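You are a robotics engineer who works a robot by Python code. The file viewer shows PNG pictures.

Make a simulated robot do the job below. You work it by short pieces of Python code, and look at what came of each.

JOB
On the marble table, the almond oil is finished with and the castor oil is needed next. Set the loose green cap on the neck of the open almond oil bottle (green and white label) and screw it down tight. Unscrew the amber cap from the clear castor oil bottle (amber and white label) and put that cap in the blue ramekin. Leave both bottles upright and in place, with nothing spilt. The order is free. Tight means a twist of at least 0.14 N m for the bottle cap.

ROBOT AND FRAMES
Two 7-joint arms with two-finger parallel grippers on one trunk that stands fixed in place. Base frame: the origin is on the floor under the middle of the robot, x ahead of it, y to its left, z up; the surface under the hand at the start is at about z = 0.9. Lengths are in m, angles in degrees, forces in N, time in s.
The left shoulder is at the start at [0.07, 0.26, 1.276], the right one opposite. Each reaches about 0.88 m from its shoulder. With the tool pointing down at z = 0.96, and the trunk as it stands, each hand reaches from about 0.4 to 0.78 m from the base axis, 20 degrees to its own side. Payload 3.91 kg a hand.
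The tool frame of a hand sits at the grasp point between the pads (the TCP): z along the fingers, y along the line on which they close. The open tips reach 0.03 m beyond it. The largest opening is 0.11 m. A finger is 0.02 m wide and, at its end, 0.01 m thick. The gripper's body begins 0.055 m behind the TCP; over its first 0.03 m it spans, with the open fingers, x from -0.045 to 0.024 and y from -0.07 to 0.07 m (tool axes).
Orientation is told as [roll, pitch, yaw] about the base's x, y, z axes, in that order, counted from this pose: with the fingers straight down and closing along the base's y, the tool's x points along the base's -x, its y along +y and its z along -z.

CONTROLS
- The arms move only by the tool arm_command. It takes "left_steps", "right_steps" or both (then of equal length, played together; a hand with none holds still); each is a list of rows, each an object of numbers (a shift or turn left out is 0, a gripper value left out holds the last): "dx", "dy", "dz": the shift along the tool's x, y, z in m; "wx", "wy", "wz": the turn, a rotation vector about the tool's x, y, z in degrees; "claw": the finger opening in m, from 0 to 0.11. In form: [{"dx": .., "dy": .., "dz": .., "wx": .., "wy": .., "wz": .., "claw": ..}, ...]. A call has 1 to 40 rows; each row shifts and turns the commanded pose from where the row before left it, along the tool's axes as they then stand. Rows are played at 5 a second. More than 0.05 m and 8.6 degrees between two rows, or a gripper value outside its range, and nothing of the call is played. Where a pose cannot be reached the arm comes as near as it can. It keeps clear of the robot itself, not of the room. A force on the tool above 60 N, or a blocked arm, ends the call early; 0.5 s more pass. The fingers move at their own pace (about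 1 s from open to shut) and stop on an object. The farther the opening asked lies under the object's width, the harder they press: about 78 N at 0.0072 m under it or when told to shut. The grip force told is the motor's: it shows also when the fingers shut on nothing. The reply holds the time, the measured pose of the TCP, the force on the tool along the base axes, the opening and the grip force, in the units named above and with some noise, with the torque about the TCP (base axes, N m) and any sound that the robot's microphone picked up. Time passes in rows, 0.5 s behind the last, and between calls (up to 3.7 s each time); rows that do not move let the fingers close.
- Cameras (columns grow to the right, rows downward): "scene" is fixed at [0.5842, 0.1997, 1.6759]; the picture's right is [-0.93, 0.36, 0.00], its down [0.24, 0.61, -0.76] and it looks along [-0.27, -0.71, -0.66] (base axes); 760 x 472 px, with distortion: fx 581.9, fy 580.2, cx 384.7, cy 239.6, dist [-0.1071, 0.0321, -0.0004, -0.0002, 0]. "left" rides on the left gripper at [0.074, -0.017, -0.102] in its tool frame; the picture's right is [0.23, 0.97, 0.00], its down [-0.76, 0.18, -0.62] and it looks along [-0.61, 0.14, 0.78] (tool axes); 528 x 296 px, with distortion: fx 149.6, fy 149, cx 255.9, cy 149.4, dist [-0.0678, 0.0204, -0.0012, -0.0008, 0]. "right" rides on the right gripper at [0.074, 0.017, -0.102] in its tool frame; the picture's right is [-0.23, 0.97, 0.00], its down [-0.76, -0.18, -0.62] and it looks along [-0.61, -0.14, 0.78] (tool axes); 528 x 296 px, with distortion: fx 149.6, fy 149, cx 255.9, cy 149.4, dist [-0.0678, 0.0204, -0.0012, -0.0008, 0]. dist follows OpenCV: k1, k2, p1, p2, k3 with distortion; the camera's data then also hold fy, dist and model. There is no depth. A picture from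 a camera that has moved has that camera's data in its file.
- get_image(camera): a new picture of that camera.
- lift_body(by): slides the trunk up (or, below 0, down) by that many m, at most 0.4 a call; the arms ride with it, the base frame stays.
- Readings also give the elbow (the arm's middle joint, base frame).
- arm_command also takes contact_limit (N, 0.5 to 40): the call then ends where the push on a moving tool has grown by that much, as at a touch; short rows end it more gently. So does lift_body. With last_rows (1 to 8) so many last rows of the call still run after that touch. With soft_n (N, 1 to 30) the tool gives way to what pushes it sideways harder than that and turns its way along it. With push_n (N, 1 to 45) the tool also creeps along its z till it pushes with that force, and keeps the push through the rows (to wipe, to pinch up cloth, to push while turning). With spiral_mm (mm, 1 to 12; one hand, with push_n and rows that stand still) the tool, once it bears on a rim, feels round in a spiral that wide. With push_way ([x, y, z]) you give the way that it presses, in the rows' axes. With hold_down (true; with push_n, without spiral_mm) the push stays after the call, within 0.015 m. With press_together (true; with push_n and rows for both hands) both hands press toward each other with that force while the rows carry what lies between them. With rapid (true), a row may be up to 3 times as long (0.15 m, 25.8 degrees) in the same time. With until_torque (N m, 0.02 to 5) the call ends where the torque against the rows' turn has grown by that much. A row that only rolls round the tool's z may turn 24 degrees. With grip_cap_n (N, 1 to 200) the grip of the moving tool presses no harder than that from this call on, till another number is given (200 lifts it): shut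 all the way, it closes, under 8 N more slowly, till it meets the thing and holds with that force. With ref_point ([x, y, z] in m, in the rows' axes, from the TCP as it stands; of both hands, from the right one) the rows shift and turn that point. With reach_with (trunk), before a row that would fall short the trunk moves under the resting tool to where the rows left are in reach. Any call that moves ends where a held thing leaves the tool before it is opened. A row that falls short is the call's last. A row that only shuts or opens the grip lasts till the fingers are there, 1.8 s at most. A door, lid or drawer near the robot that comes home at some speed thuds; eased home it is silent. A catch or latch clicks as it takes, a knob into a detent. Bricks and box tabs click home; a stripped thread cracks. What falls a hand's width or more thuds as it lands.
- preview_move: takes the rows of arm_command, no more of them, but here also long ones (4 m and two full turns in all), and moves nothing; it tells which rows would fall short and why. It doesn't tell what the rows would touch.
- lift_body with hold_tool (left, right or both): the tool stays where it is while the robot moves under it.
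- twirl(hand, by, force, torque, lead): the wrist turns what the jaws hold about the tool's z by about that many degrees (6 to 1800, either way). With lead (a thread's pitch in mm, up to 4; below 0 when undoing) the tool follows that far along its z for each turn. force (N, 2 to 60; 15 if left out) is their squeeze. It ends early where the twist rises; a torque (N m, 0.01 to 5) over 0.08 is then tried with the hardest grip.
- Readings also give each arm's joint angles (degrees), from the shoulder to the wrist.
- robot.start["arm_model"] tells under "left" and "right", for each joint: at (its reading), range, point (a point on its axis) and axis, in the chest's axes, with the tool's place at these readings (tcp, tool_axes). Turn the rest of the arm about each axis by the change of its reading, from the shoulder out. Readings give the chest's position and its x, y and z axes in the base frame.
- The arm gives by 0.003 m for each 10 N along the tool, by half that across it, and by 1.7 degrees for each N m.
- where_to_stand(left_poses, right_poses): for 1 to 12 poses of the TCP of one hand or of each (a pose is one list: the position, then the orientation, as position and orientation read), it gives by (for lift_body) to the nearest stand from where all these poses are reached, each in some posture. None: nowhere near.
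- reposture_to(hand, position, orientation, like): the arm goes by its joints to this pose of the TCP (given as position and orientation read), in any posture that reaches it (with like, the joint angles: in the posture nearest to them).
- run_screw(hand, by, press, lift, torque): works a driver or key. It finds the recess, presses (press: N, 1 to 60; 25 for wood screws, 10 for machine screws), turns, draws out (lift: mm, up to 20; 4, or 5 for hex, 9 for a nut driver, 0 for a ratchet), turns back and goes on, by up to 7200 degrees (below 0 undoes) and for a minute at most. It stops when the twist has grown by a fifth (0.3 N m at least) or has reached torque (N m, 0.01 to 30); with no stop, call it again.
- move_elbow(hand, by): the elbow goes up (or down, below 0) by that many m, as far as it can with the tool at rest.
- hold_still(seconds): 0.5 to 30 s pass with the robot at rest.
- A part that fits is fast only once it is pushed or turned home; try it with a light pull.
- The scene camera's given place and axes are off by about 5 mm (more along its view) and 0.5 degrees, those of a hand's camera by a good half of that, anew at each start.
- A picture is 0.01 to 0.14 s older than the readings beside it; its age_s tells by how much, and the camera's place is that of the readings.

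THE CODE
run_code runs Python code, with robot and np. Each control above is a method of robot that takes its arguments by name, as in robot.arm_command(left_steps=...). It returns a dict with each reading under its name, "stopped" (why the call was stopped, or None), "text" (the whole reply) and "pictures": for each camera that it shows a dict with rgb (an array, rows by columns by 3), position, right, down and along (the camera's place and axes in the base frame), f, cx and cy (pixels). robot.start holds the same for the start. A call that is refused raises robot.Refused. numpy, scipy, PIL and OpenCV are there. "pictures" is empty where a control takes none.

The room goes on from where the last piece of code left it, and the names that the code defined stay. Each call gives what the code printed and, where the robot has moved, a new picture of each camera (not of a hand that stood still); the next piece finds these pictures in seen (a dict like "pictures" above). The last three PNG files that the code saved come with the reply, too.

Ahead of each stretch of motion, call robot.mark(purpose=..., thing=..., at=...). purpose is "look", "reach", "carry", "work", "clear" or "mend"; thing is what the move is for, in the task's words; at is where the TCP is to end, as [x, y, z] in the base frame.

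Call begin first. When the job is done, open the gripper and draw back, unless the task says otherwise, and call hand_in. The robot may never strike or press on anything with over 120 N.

Request:
begin()

```text
The code runs in /workdir/runs/start0.
clock: 0.0
left_position: [0.3874, -0.0135, 1.2585]
left_orientation: [0.0, 0.0, 0.1]
left_ft_force: [0.3, -0.8, -1.2]
left_ft_torque: [-0.02, 0.03, 0.01]
left_gripper_width: 0.1101
left_grasp_force: 0.1
left_joint angles: [131.1, 0.7, -90.4, 103.9, -78.3, 39.8, -162.7]
left_elbow: [0.354, 0.2321, 1.5243]
right_position: [0.3902, -0.4988, 1.2063]
right_orientation: [-0.1, -0.1, 0.0]
right_ft_force: [-0.4, -0.2, -1.3]
right_ft_torque: [0.03, 0.01, 0.0]
right_gripper_width: 0.11
right_grasp_force: 0.0
right_joint angles: [-11.6, 130.0, 11.8, 114.3, -68.9, 33.8, 129.2]
right_elbow: [0.1508, -0.5465, 1.5133]
trunk travel left (down, up): [-0.786, 0.154]
chest position: [-0.0002, 0.0003, 1.2764]
chest axes: [[1.0, 0.0002, -0.0001], [-0.0002, 1.0, 0.0002], [0.0001, -0.0002, 1.0]]
at 0 s; pictures: scene, right, left
```

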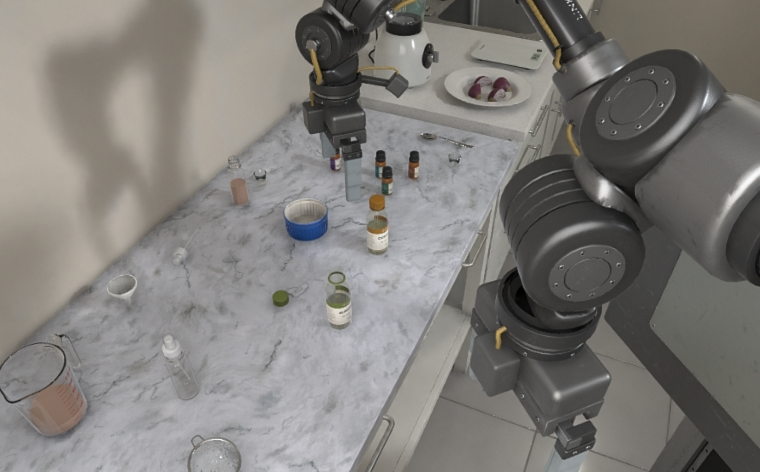

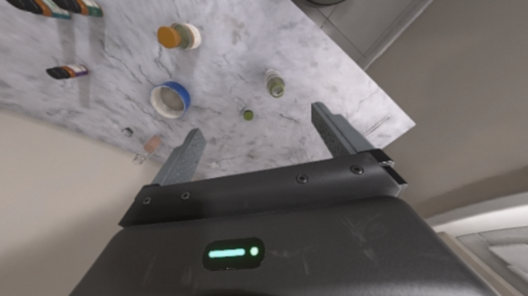

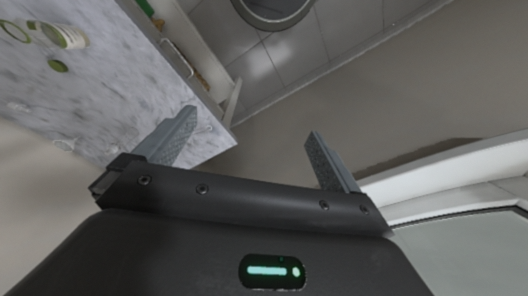

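```python
import cv2, json
from PIL import Image
S=robot.start
print(S.keys())
for k,p in S['pictures'].items():
    print(k,{a:(b if a!='rgb' else b.shape) for a,b in p.items()})
print(json.dumps(S['arm_model'],default=lambda o:np.array(o).tolist()))
def save(p,name,box=None,s=3):
    im=np.array(p['rgb'])
    if box: im=im[box[1]:box[3],box[0]:box[2]]
    im=cv2.resize(im,None,fx=s,fy=s,interpolation=cv2.INTER_CUBIC)
    Image.fromarray(im).save(name)
P0=S['pictures']
save(P0['scene'],'a.png',(250,130,450,350),5)
save(P0['right'],'b.png',(120,0,320,140),6)
save(P0['left'],'c.png',(0,0,200,140),6)
```

```text
dict_keys(['stopped', 'text', 'clock', 'left_position', 'left_orientation', 'left_ft_force', 'left_ft_torque', 'left_gripper_width', 'left_grasp_force', 'left_joint angles', 'left_elbow', 'right_position', 'right_orientation', 'right_ft_force', 'right_ft_torque', 'right_gripper_width', 'right_grasp_force', 'right_joint angles', 'right_elbow', 'trunk travel left (down, up)', 'chest position', 'chest axes', 'pictures', 'arm_model'])
scene {'position': array([0.5842, 0.1997, 1.6759]), 'right': array([-0.9331,  0.3595,  0.    ]), 'down': array([ 0.2355,  0.6112, -0.7556]), 'along': array([-0.2716, -0.7051, -0.655 ]), 'f': 581.9, 'cx': 384.7, 'cy': 239.6, 'fy': 580.2, 'dist': array([-0.1071,  0.0321, -0.0004, -0.0002,  0.    ]), 'model': 'radial', 'age_s': 0.064, 'rgb': (472, 760, 3)}
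right {'position': array([ 0.3169, -0.4812,  1.3071]), 'right': array([ 2.275e-01,  9.738e-01, -7.000e-04]), 'down': array([ 0.7624, -0.1777,  0.6222]), 'along': array([ 0.6058, -0.142 , -0.7828]), 'f': 149.6, 'cx': 255.9, 'cy': 149.4, 'fy': 149.0, 'dist': array([-0.0678,  0.0204, -0.0012, -0.0008,  0.    ]), 'model': 'radial', 'age_s': 0.082, 'rgb': (296, 528, 3)}
left {'position': array([ 0.3135, -0.0314,  1.3595]), 'right': array([-2.292e-01,  9.734e-01,  5.000e-04]), 'down': array([0.7605, 0.1787, 0.6243]), 'along': array([ 0.6075,  0.1434, -0.7812]), 'f': 149.6, 'cx': 255.9, 'cy': 149.4, 'fy': 149.0, 'dist': array([-0.0678,  0.0204, -0.0012, -0.0008,  0.    ]), 'model': 'radial', 'age_s': 0.095, 'rgb': (296, 528, 3)}
{"left": {"at": [131.14, 0.7, -90.42, 103.89, -78.33, 39.75, -162.7], "range": [[-66.0, 170.0], [-23.0, 147.0], [-147.0, 147.0], [2.0, 144.0], [-84.0, 84.0], [-115.0, 115.0], [-172.0, 172.0]], "point": [[0.0698, 0.1881, 0.0], [0.0698, 0.2605, 0.0], [0.1553, 0.2618, 0.0747], [0.3552, 0.2341, 0.2491], [0.3392, 0.0011, 0.2329], [0.3865, -0.0136, 0.1733], [0.3865, -0.0137, 0.1183]], "axis": [[0.0, -1.0, 0.0002], [-0.658, 0.0002, 0.753], [-0.753, -0.0123, -0.6579], [0.6579, 0.0071, -0.7531], [-0.7343, 0.2281, -0.6394], [0.2968, 0.9549, -0.0003], [0.0002, 0.0002, 1.0]], "slides": [false, false, false, false, false, false, false], "tcp": [0.3864, -0.0137, -0.0167], "tool_axes": [[-1.0, -0.0005, 0.0002], [-0.0005, 1.0, -0.0002], [-0.0002, -0.0002, -1.0]]}, "right": {"at": [-11.6, 130.02, 11.79, 114.34, -68.89, 33.78, 129.24], "range": [[-66.0, 170.0], [-23.0, 147.0], [-147.0, 147.0], [2.0, 144.0], [-84.0, 84.0], [-115.0, 115.0], [-172.0, 172.0]], "point": [[0.0698, -0.1875, 0.0001], [0.0698, -0.2598, 0.0001], [0.0845, -0.3468, 0.0717], [0.1495, -0.5455, 0.2372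], [0.3628, -0.4645, 0.185], [0.3901, -0.4978, 0.1206], [0.3901, -0.4979, 0.0656]], "axis": [[0.0, -1.0, 0.0002], [-0.9796, 0.0, 0.201], [0.1292, -0.7657, 0.6301], [-0.0494, 0.6297, 0.7753], [0.526, -0.6435, 0.5561], [0.7743, 0.6328, -0.0001], [0.0, -0.0002, -1.0]], "slides": [false, false, false, false, false, false, false], "tcp": [0.3901, -0.4979, -0.0694], "tool_axes": [[-1.0, -0.0003, 0.0], [-0.0003, 1.0, -0.0002], [0.0, -0.0002, -1.0]]}}
at 0 s; pictures: a.png, b.png, c.png
```

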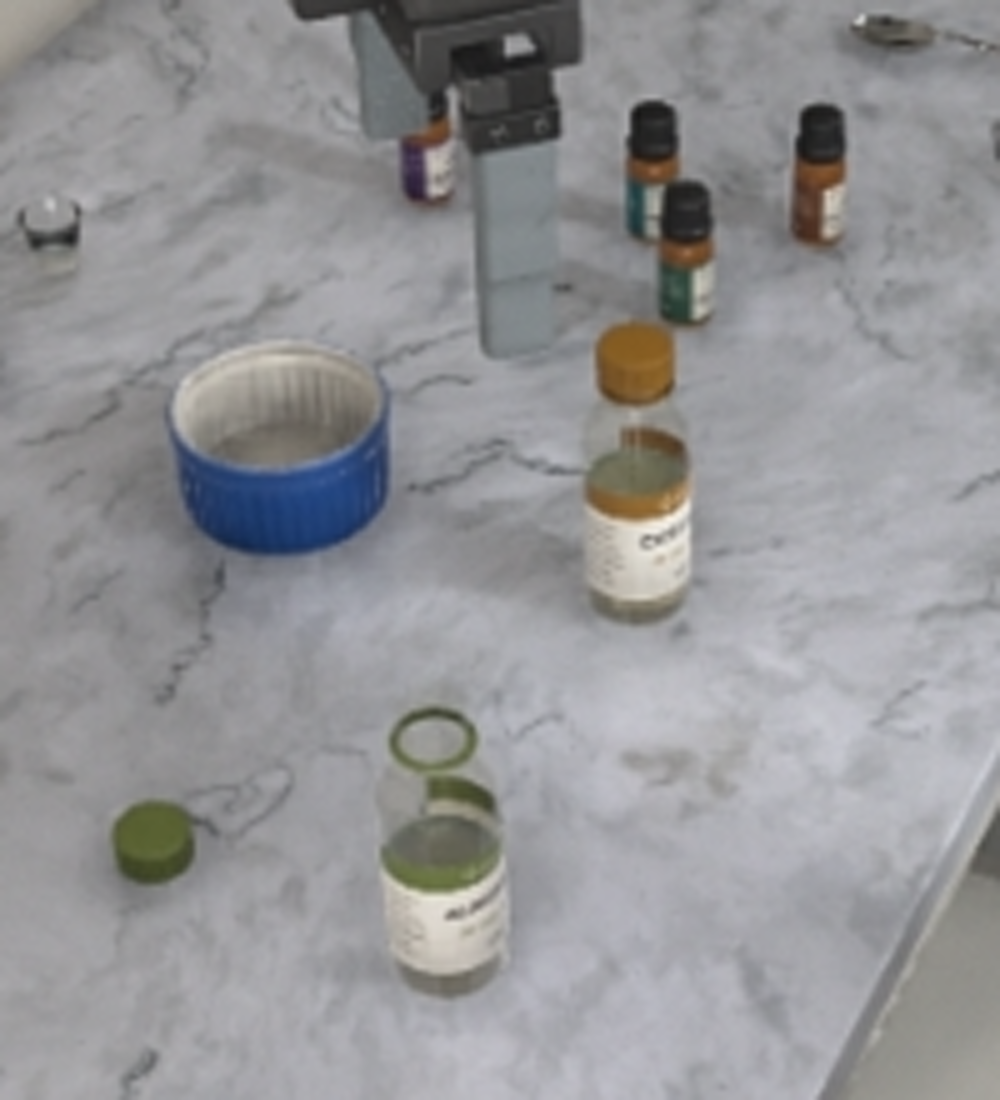

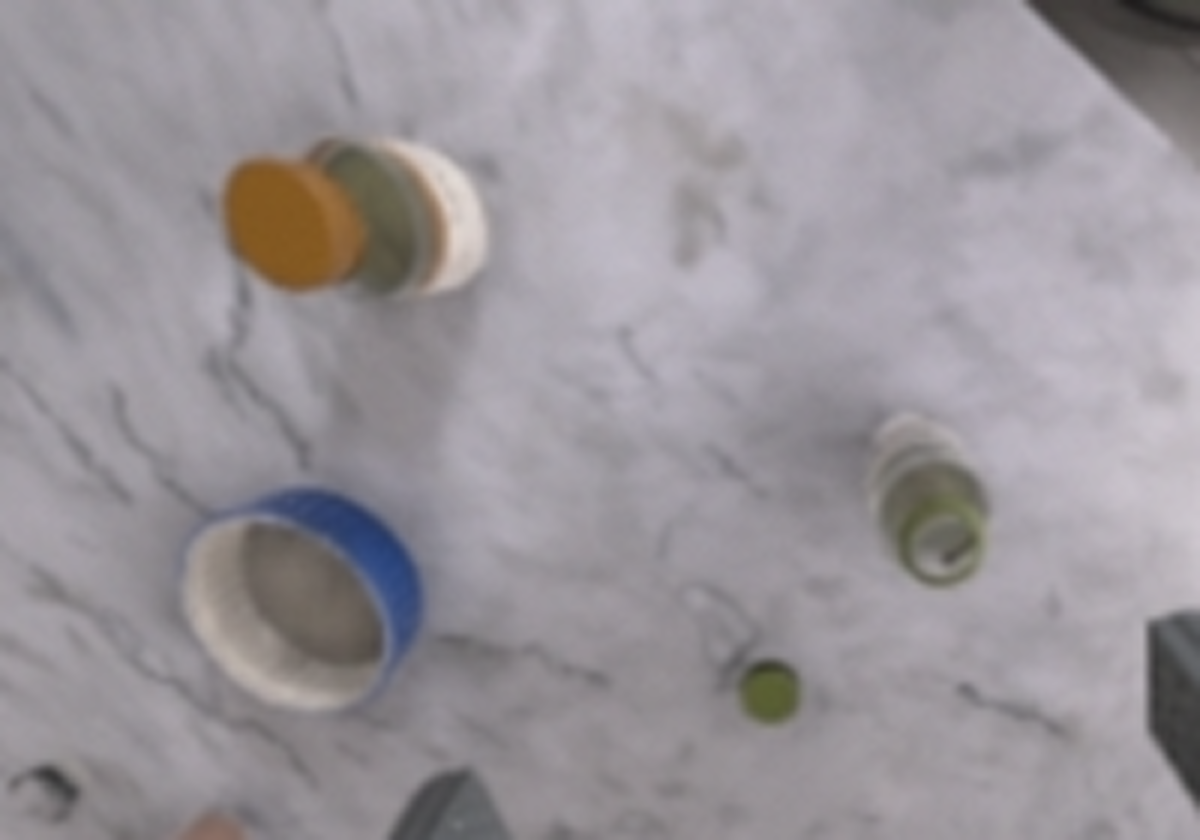

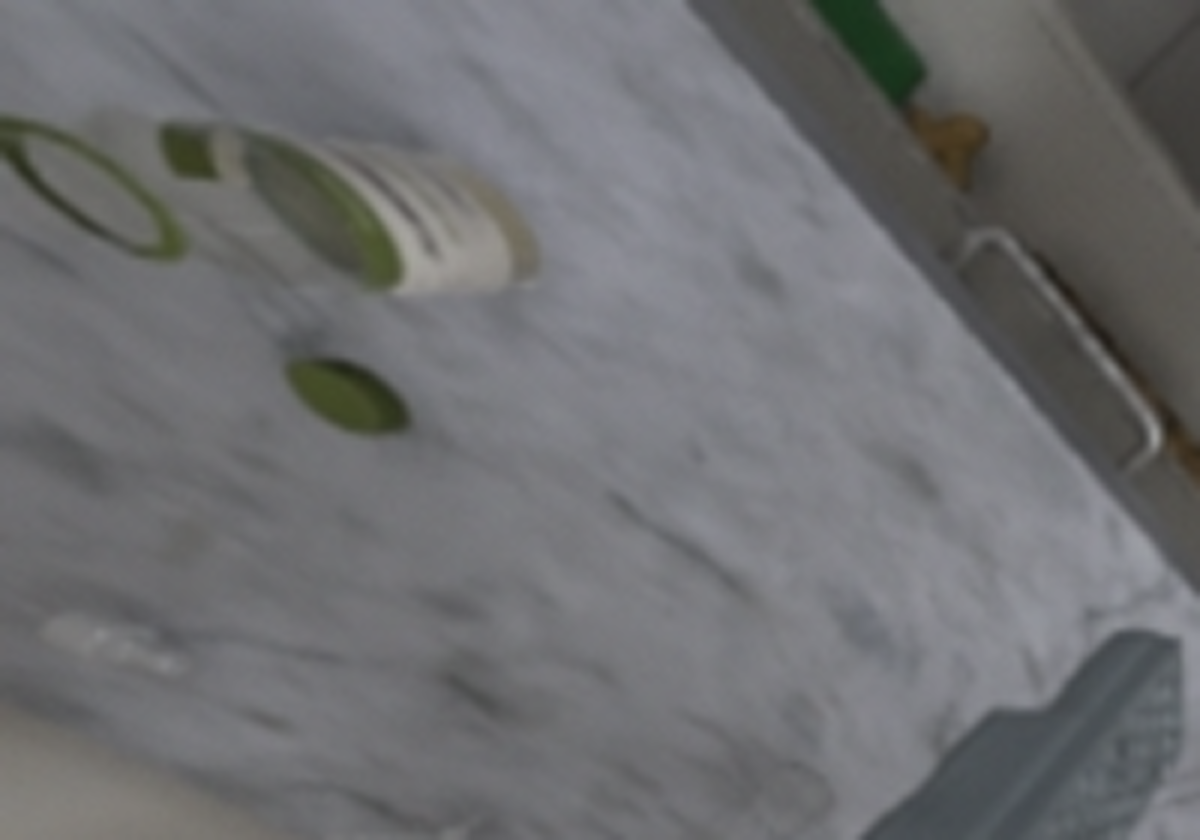

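```python
from scipy.spatial.transform import Rotation as Rot
from scipy.optimize import least_squares
np.set_printoptions(precision=4,suppress=True,linewidth=160)
def K(p): return np.array([[p['f'],0,p['cx']],[0,p['fy'],p['cy']],[0,0,1.]])
def Rc(p): return np.array([p['right'],p['down'],p['along']])
def ray(p,uv):
    x=cv2.undistortPointsIter(np.array([[uv]],float),K(p),np.array(p['dist']),None,None,(3,100,1e-10))[0,0]
    d=Rc(p).T@np.array([x[0],x[1],1]); return np.array(p['position']),d/np.linalg.norm(d)
def proj(p,X):
    X=np.atleast_2d(X).astype(float)
    Y=(X-np.array(p['position']))@Rc(p).T
    return cv2.projectPoints(Y,np.zeros(3),np.zeros(3),K(p),np.array(p['dist']))[0][:,0]
def onz(p,uv,z):
    o,d=ray(p,uv); return o+d*(z-o[2])/d[2]
def tri(obs):
    A=np.zeros((3,3));b=np.zeros(3)
    for p,uv in obs:
        o,d=ray(p,uv);M=np.eye(3)-np.outer(d,d);A+=M;b+=M@o
    X=np.linalg.solve(A,b)
    return X,[np.round(proj(p,X)[0]-uv,1) for p,uv in obs]
def px(uv,box,s): return (np.array(uv)+.5)/s-.5+np.array(box[:2])
a=lambda *uv:(P0['scene'],px(uv,(250,130),5))
b=lambda *uv:(P0['right'],px(uv,(120,0),6))
c=lambda *uv:(P0['left'],px(uv,(0,0),6))
print('gcap',tri([a(153,828),b(770,693),c(338,398)]))
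print('gcap',tri([a(153,828),b(770,693)]))
print('ring',tri([a(433,738),b(943,545),c(88,188)]))
print('ring',tri([a(433,738),b(943,545)]))
print('acap',tri([a(636,347),b(278,224)]))
print('ram',tri([a(278,407),b(287,612)]))
print('stain',tri([a(680,628),b(483,166)]))
print('vein',tri([a(220,572),b(440,637)]))
print('vein',tri([a(162,697),b(603,680)]))
print('vein',tri([a(412,489),b(305,462)]))
print('vein',tri([a(150,1055),b(965,690),c(613,497)]))
for uv in [(523,143),(355,465),(297,105),(0,365),(181,392),(123,295),(180,257),(387,192),(413,178),(380,175),(335,168),(240,203),(214,465),(55,420)]:
    print(uv,onz(P0['scene'],uv,0.9))
```

```text
gcap (array([ 0.4993, -0.5471,  0.9109]), [array([0.1, 0.2]), array([0.2, 1.2]), array([-0.4, -1.4])])
gcap (array([ 0.498, -0.548,  0.909]), [array([0.9, 0.4]), array([-0.2,  0.6])])
ring (array([ 0.4149, -0.4617,  1.0079]), [array([-0.3, -0.6]), array([0.2, 0.7]), array([ 0.6, -0.9])])
ring (array([ 0.4142, -0.4619,  1.006 ]), [array([0.1, 0. ]), array([-0. ,  0.1])])
acap (array([ 0.2853, -0.6187,  1.0215]), [array([-0.3, -0. ]), array([-0. , -0.4])])
ram (array([ 0.3984, -0.7327,  0.9406]), [array([0.5, 0.3]), array([-0.2,  0.5])])
stain (array([ 0.2751, -0.5972,  0.8937]), [array([0.1, 0. ]), array([0. , 0.1])])
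vein (array([ 0.4379, -0.698 ,  0.8922]), [array([-0.,  0.]), array([-0.,  0.])])
vein (array([ 0.4773, -0.6281,  0.8965]), [array([0.5, 0.3]), array([-0.1,  0.4])])
vein (array([ 0.3499, -0.7163,  0.8959]), [array([-0.,  0.]), array([-0.,  0.])])
vein (array([ 0.5235, -0.4552,  0.8995]), [array([ 0.3, -0.5]), array([0. , 0.9]), array([ 0.6, -0.6])])
(523, 143) [-0.2017 -0.8604  0.9   ]
(355, 465) [ 0.4783 -0.1927  0.9   ]
(297, 105) [ 0.2842 -1.2644  0.9   ]
(0, 365) [ 0.9875 -0.566   0.9   ]
(181, 392) [ 0.6972 -0.4061  0.9   ]
(123, 295) [ 0.7763 -0.6633  0.9   ]
(180, 257) [ 0.6622 -0.7326  0.9   ]
(387, 192) [ 0.1987 -0.7867  0.9   ]
(413, 178) [ 0.1223 -0.8164  0.9   ]
(380, 175) [ 0.1896 -0.8554  0.9   ]
(335, 168) [ 0.279  -0.9215  0.9   ]
(240, 203) [ 0.5165 -0.8662  0.9   ]
(214, 465) [ 0.6677 -0.2626  0.9   ]
(55, 420) [ 0.8916 -0.42    0.9   ]
at 0 s; pictures: none, as the robot has not moved
```

```python
def avg(cam,n=6):
    ps=[robot.get_image(camera=cam)['pictures'][cam] for i in range(n)]
    p=dict(ps[-1]); p['rgb']=np.clip(np.mean([q['rgb'] for q in ps],0)+.5,0,255).astype(np.uint8)
    for k in ['position','right','down','along']: p[k]=np.mean([q[k] for q in ps],0)
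    return p
A0={c_:avg(c_) for c_ in ['scene','right','left']}
save(A0['scene'],'a.png',(265,255,365,335),12)
save(A0['scene'],'b.png',(345,185,415,265),12)
R0=np.diag([-1.,1,-1])
def o2R(o): return Rot.from_euler('xyz',o,degrees=True).as_matrix()@R0
def R2o(R): return Rot.from_matrix(R@R0).as_euler('xyz',degrees=True)
def side(psi,al):
    psi,al=np.radians([psi,al])
    z=np.array([np.cos(psi)*np.cos(al),np.sin(psi)*np.cos(al),-np.sin(al)])
    x=np.array([np.cos(psi)*np.sin(al),np.sin(psi)*np.sin(al),np.cos(al)])
    return np.array([x,np.cross(z,x),z]).T
def pose(p,R): return [float(v) for v in list(p)+list(R2o(R))]
for nm,p,psi in [('alm',[0.4145,-0.4618,0.94],-64),('cas',[0.285,-0.619,0.94],-76),('cas2',[0.281,-0.60,0.94],-76)]:
    for al in [0,10,20,30]:
        r=robot.where_to_stand(left_poses=[pose(p,side(psi,al))])
        print(nm,al,r['text'])
```

```text
code3:21: UserWarning: Gimbal lock detected. Setting third angle to zero since it is not possible to uniquely determine all angles.
  r=robot.where_to_stand(left_poses=[pose(p,side(psi,al))])
alm 0 by: None
alm 10 by: None
alm 20 by: None
alm 30 by: None
cas 0 by: None
cas 10 by: None
cas 20 by: None
cas 30 by: None
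cas2 0 by: None
cas2 10 by: None
cas2 20 by: None
cas2 30 by: None
at 0 s; pictures: scene, a.png, b.png
```

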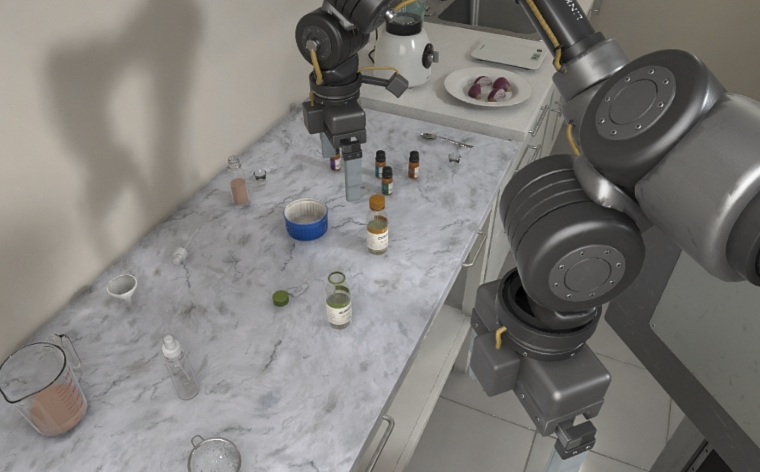

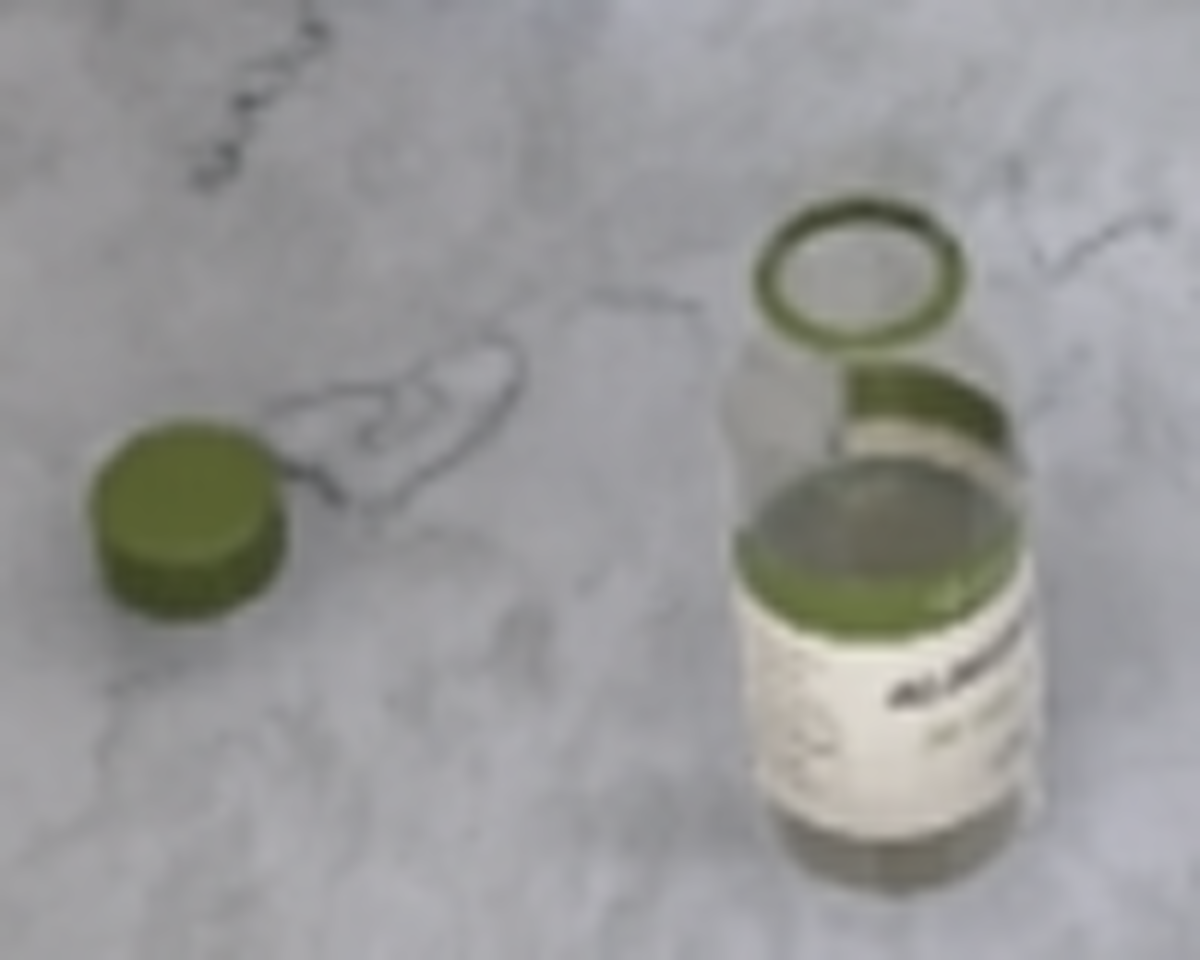

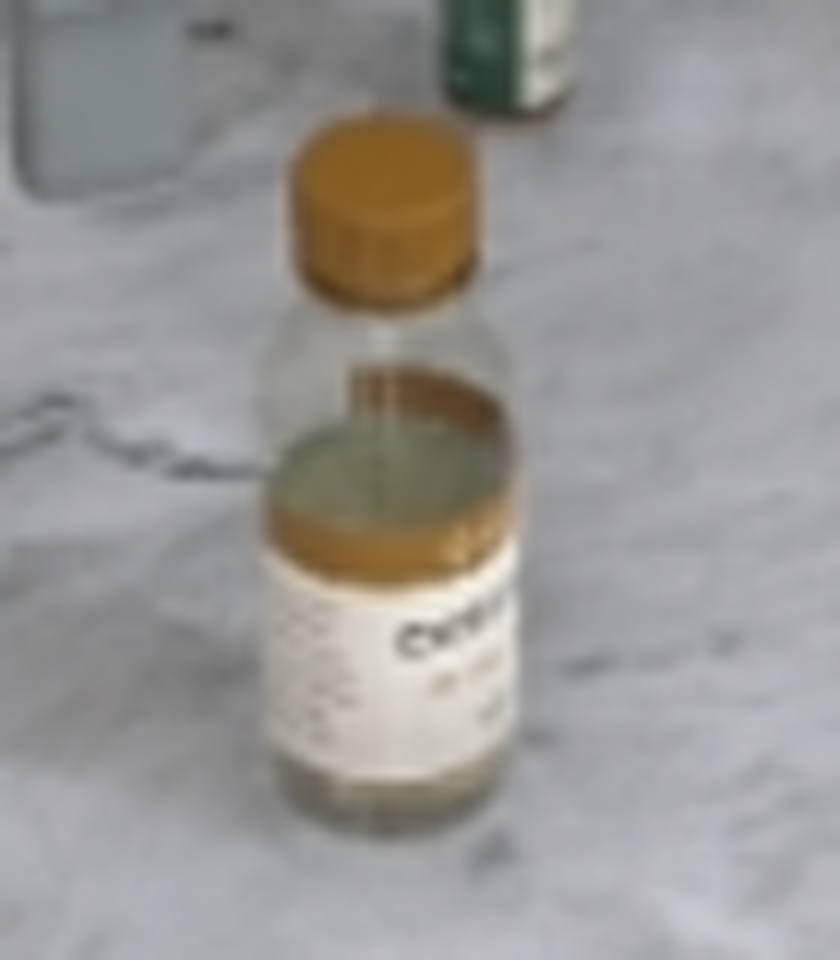

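```python
import warnings; warnings.filterwarnings('ignore')
r=robot.get_image(camera='right'); print(r.keys()); print(r['text'])
print([robot.get_image(camera='right')['pictures']['right']['position'] for i in range(3)])
def Ry(yaw): return o2R([0,0,yaw])
def rows_from(poses,claws=None):
    rows=[]
    for i in range(1,len(poses)):
        (p0,Ra),(p1,Rb)=poses[i-1],poses[i]
        d=Ra.T@(np.array(p1)-np.array(p0)); w=Rot.from_matrix(Ra.T@Rb).as_rotvec(degrees=True)
        row=dict(dx=float(d[0]),dy=float(d[1]),dz=float(d[2]),wx=float(w[0]),wy=float(w[1]),wz=float(w[2]))
        if claws is not None: row['claw']=float(claws[i])
        rows.append(row)
    return rows
def show(r,h='right'):
    print('stopped:',r['stopped'])
    print('\n'.join(l for l in r['text'].split('\n') if not l.startswith(('left' if h=='right' else 'right' if h=='left' else '###','chest axes'))))
p0=np.array(S['right_position'])
wp=[(p0,Ry(0)),([0.445,-0.523,1.11],Ry(70)),([0.499,-0.547,0.99],Ry(140)),([0.499,-0.547,0.93],Ry(140)),([0.49,-0.54,1.07],Ry(170)),([0.4145,-0.4618,1.08],Ry(270)),([0.4145,-0.4618,1.05],Ry(280))]
for y in [200,120,40,-40]: wp.append(([0.4145,-0.4618,1.04],Ry(y)))
wp+= [([0.4145,-0.4618,1.08],Ry(-40)),([0.285,-0.619,1.08],Ry(-40)),([0.285,-0.619,1.04],Ry(-40))]
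for y in [40,120,200,250]: wp.append(([0.285,-0.619,1.04],Ry(y)))
wp+= [([0.285,-0.619,1.08],Ry(250)),([0.398,-0.733,1.0],Ry(250)),([0.398,-0.733,0.94],Ry(250))]
r=robot.preview_move(right_steps=rows_from(wp)); print(r['text'])
```

```text
dict_keys(['stopped', 'text', 'taken', 'pictures'])
taken
[array([ 0.3169, -0.4812,  1.3071]), array([ 0.3169, -0.4812,  1.3071]), array([ 0.3169, -0.4812,  1.3071])]
right hand would fall short: row 10, 11, 12 (row 10: joint 7 at its end (1 is at the shoulder); short by 0.0 m and 6.0 degrees; another posture of the arm reaches the last pose; with reach_with the robot looks for a place from which the rows are in reach)
at 0 s; pictures: scene
```

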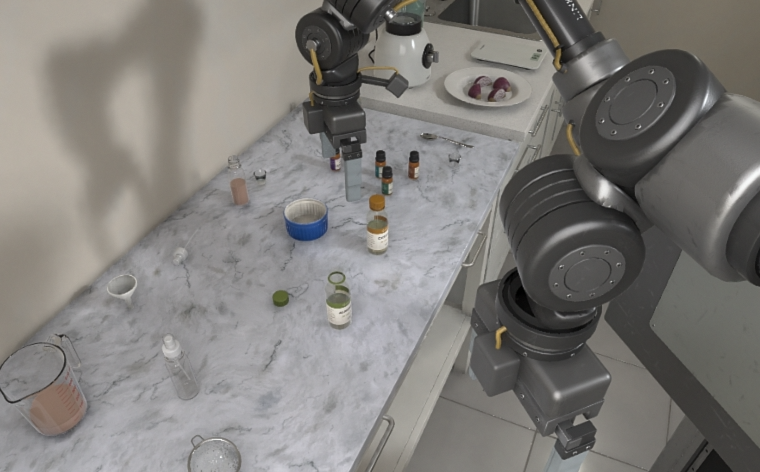

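```python
cur=dict(p=np.array([0.3902,-0.4988,1.2063]),yaw=0.,claw=0.11)
def path(wps,n=None,step=0.03,rot=8.3):
    # wps: list of (p,yaw,claw); smooth curve through them
    from scipy.interpolate import PchipInterpolator
    Q=np.array([list(cur['p'])+[cur['yaw'],cur['claw']]]+[list(p)+[y,c] for p,y,c in wps])
    d=np.maximum(np.maximum(np.linalg.norm(np.diff(Q[:,:3],axis=0),axis=1)/step,np.abs(np.diff(Q[:,3]))/rot),1e-3)
    t=np.r_[0,np.cumsum(d)]; f=PchipInterpolator(t,Q)
    n=n or int(np.ceil(t[-1]))
    while True:
        X=f(np.linspace(0,t[-1],n+1))
        if np.abs(np.diff(X[:,3])).max()<8.55 and np.linalg.norm(np.diff(X[:,:3],axis=0),axis=1).max()<0.048: break
        n+=1
    return rows_from([(x[:3],Ry(x[3])) for x in X],np.clip(X[:,4],0,0.11)),X
LOG=[]
def go(wps,n=None,step=0.03,**kw):
    rows,X=path(wps,n,step)
    r=robot.arm_command(right_steps=rows,**kw); LOG.append(r)
    cur.update(p=X[-1,:3].copy(),yaw=float(X[-1,3]),claw=float(X[-1,4]))
    show(r); return r
robot.mark(purpose='reach',thing='loose green cap',at=[0.499,-0.547,0.931])
r=go([([0.44,-0.52,1.11],70,0.085)])
V={0:A0['right']}; V[1]=avg('right')
print(V[1]['position'],r['pictures'].keys())
save(V[1],'a.png',None,3)
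```

```text
stopped: None
clock: 2.4
right_position: [0.4397, -0.5193, 1.1097]
right_orientation: [0.1, 0.0, 69.8]
right_ft_force: [0.5, -0.2, -1.1]
right_ft_torque: [0.03, 0.04, -0.03]
right_gripper_width: 0.0848
right_grasp_force: 0.0
right_joint angles: [-29.0, 131.1, 7.8, 107.0, -53.1, 25.9, 59.7]
right_elbow: [0.2191, -0.5437, 1.4817]
right joints allow a turn about the tool's z of: [110.0, -240.0]
trunk travel left (down, up): [-0.786, 0.154]
chest position: [-0.0003, 0.0002, 1.2764]
[ 0.3984 -0.582   1.2109] dict_keys([])
at 2 s; pictures: scene, right, a.png
```

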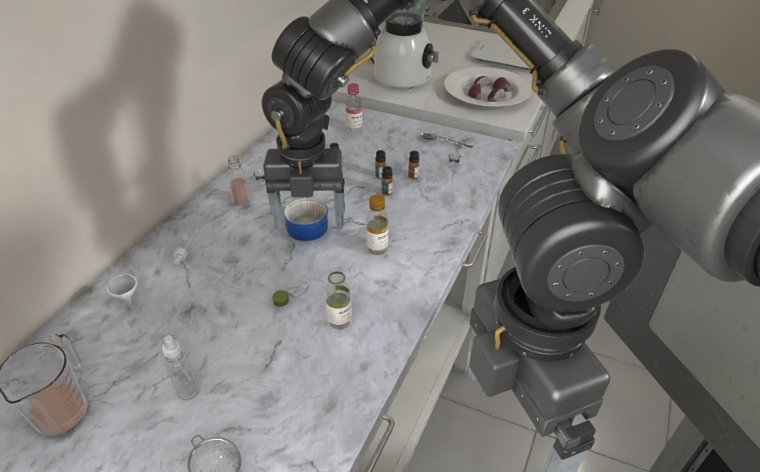

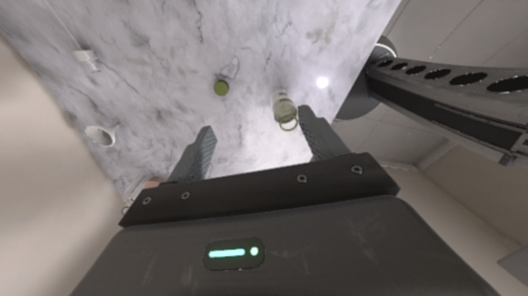

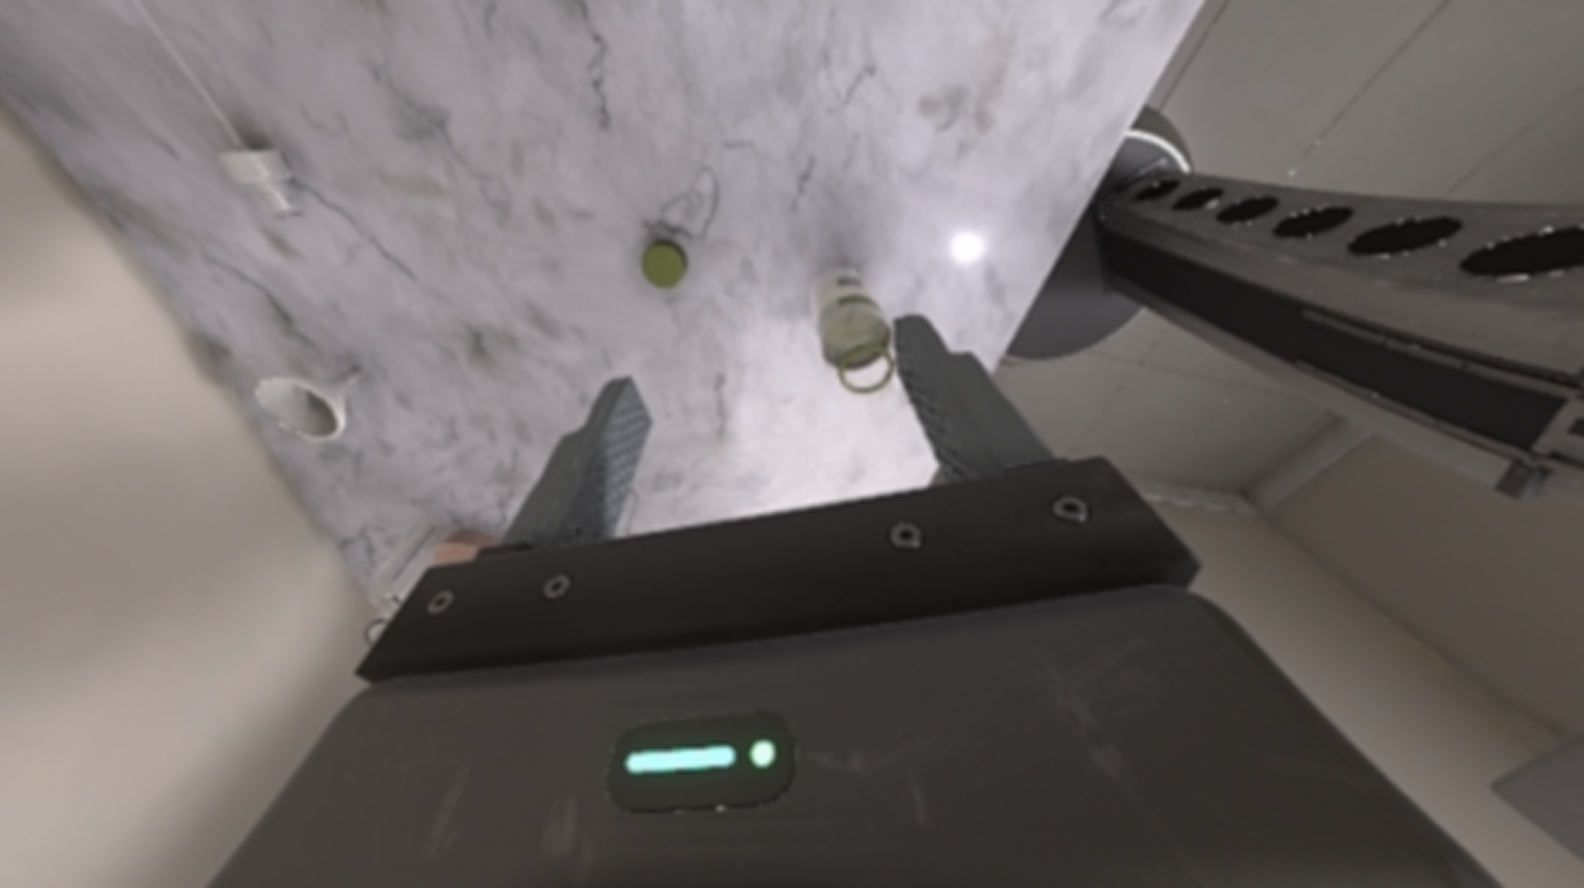

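```python
print(tri([a(153,828),b(770,693),(V[1],px((663,266),(0,0),3))]))
print(tri([a(433,738),b(943,545),(V[1],px((865,367),(0,0),3))]))
r=go([([0.485,-0.541,1.055],110,0.065),([0.499,-0.547,0.975],140,0.055)])
V[2]=avg('right')
save(V[2],'a.png',None,3)
```

```text
(array([ 0.4995, -0.5475,  0.9104]), [array([0. , 0.3]), array([0.1, 1.2]), array([ 1.4, -1. ])])
(array([ 0.4152, -0.4624,  1.0052]), [array([-0.6,  0.3]), array([-0.2,  0.5]), array([ 1.2, -0.3])])
stopped: None
clock: 5.2
right_position: [0.4977, -0.5471, 0.975]
right_orientation: [-0.1, -0.3, 140.2]
right_ft_force: [0.3, 0.3, 0.2]
right_ft_torque: [-0.02, 0.01, -0.03]
right_gripper_width: 0.054
right_grasp_force: 0.0
right_joint angles: [-55.7, 137.2, 4.3, 90.0, -29.1, 24.6, -8.3]
right_elbow: [0.3168, -0.5154, 1.408]
right joints allow a turn about the tool's z of: [190.0, -170.0]
trunk travel left (down, up): [-0.786, 0.154]
chest position: [0.0002, 0.0003, 1.2764]
at 5 s; pictures: scene, right, a.png
```

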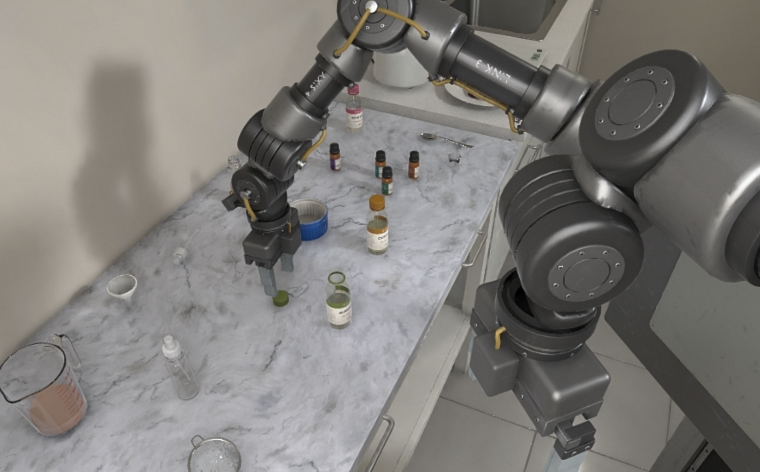

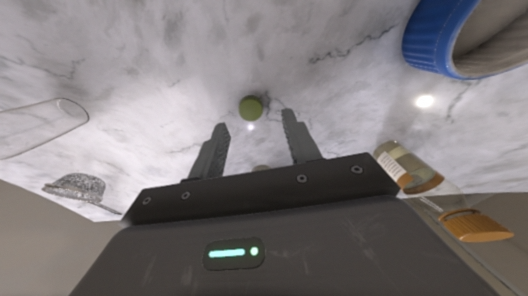

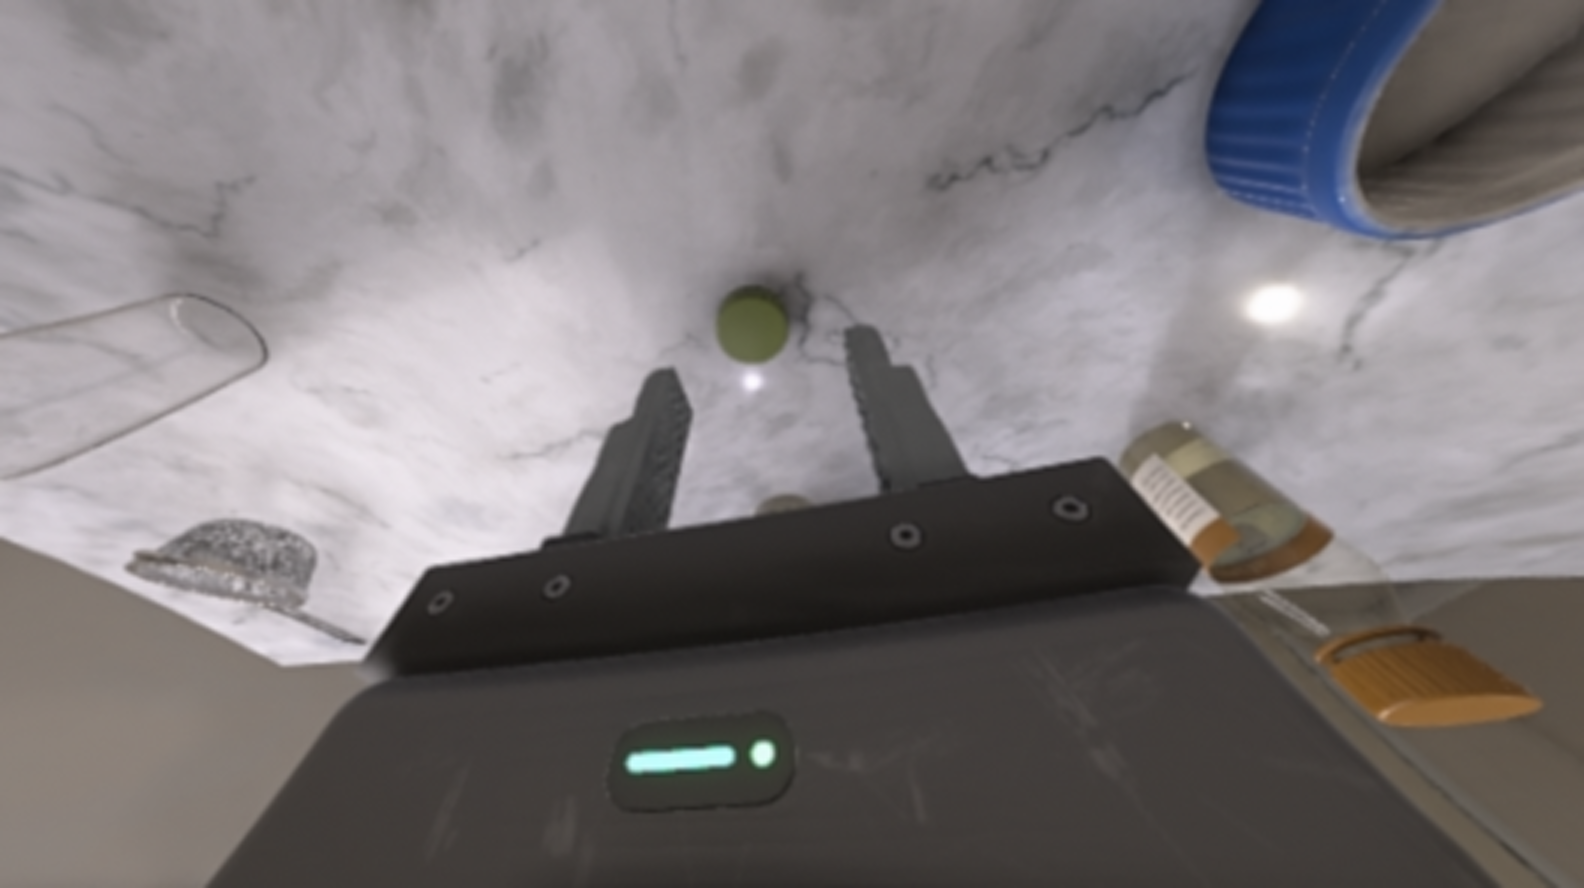

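```python
from scipy import ndimage as ndi
def adj(p,d):
    q=dict(p); R=Rc(p); U,_,Vt=np.linalg.svd(R); R=U@Vt
    q['position']=np.array(p['position'])+R.T@np.array(d[:3])
    R2=Rot.from_rotvec(d[3:6]).as_matrix().T@R
    q['right'],q['down'],q['along']=R2; return q
RES=0.001; X0,Y0,NX,NY=0.1,-0.95,750,750
gx,gy=np.meshgrid(X0+RES*np.arange(NX),Y0+RES*np.arange(NY))
def ortho(p,z,mask=None):
    X=np.c_[gx.ravel(),gy.ravel(),np.full(gx.size,z)]
    Y=(X-p['position'])@Rc(p).T
    uv=proj(p,X).reshape(NY,NX,2).astype(np.float32)
    ok=((Y[:,2]>0.02)&(np.hypot(Y[:,0],Y[:,1])/Y[:,2]<2.0)).reshape(NY,NX)
    im=cv2.remap(np.array(p['rgb']),uv[...,0],uv[...,1],cv2.INTER_CUBIC)
    m=np.ones(p['rgb'].shape[:2],np.uint8) if mask is None else mask
    ok&=cv2.remap(m,uv[...,0],uv[...,1],cv2.INTER_NEAREST)>0
    im[~ok]=0
    return im,ok
hm=np.ones((296,528),np.uint8); cv2.fillPoly(hm,[np.array([[60,296],[115,222],[140,186],[370,150],[402,188],[510,296]])],0)
views={'s':A0['scene'],0:V[0],1:V[1],2:V[2]}
O={k:ortho(p,0.897,None if k=='s' else hm) for k,p in views.items()}
Image.fromarray(np.vstack([np.hstack([O['s'][0],O[0][0]]),np.hstack([O[1][0],O[2][0]])])).save('a.png')
save(V[2],'b.png',(190,80,320,170),10)
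```

```text
at 5 s; pictures: a.png, b.png
```

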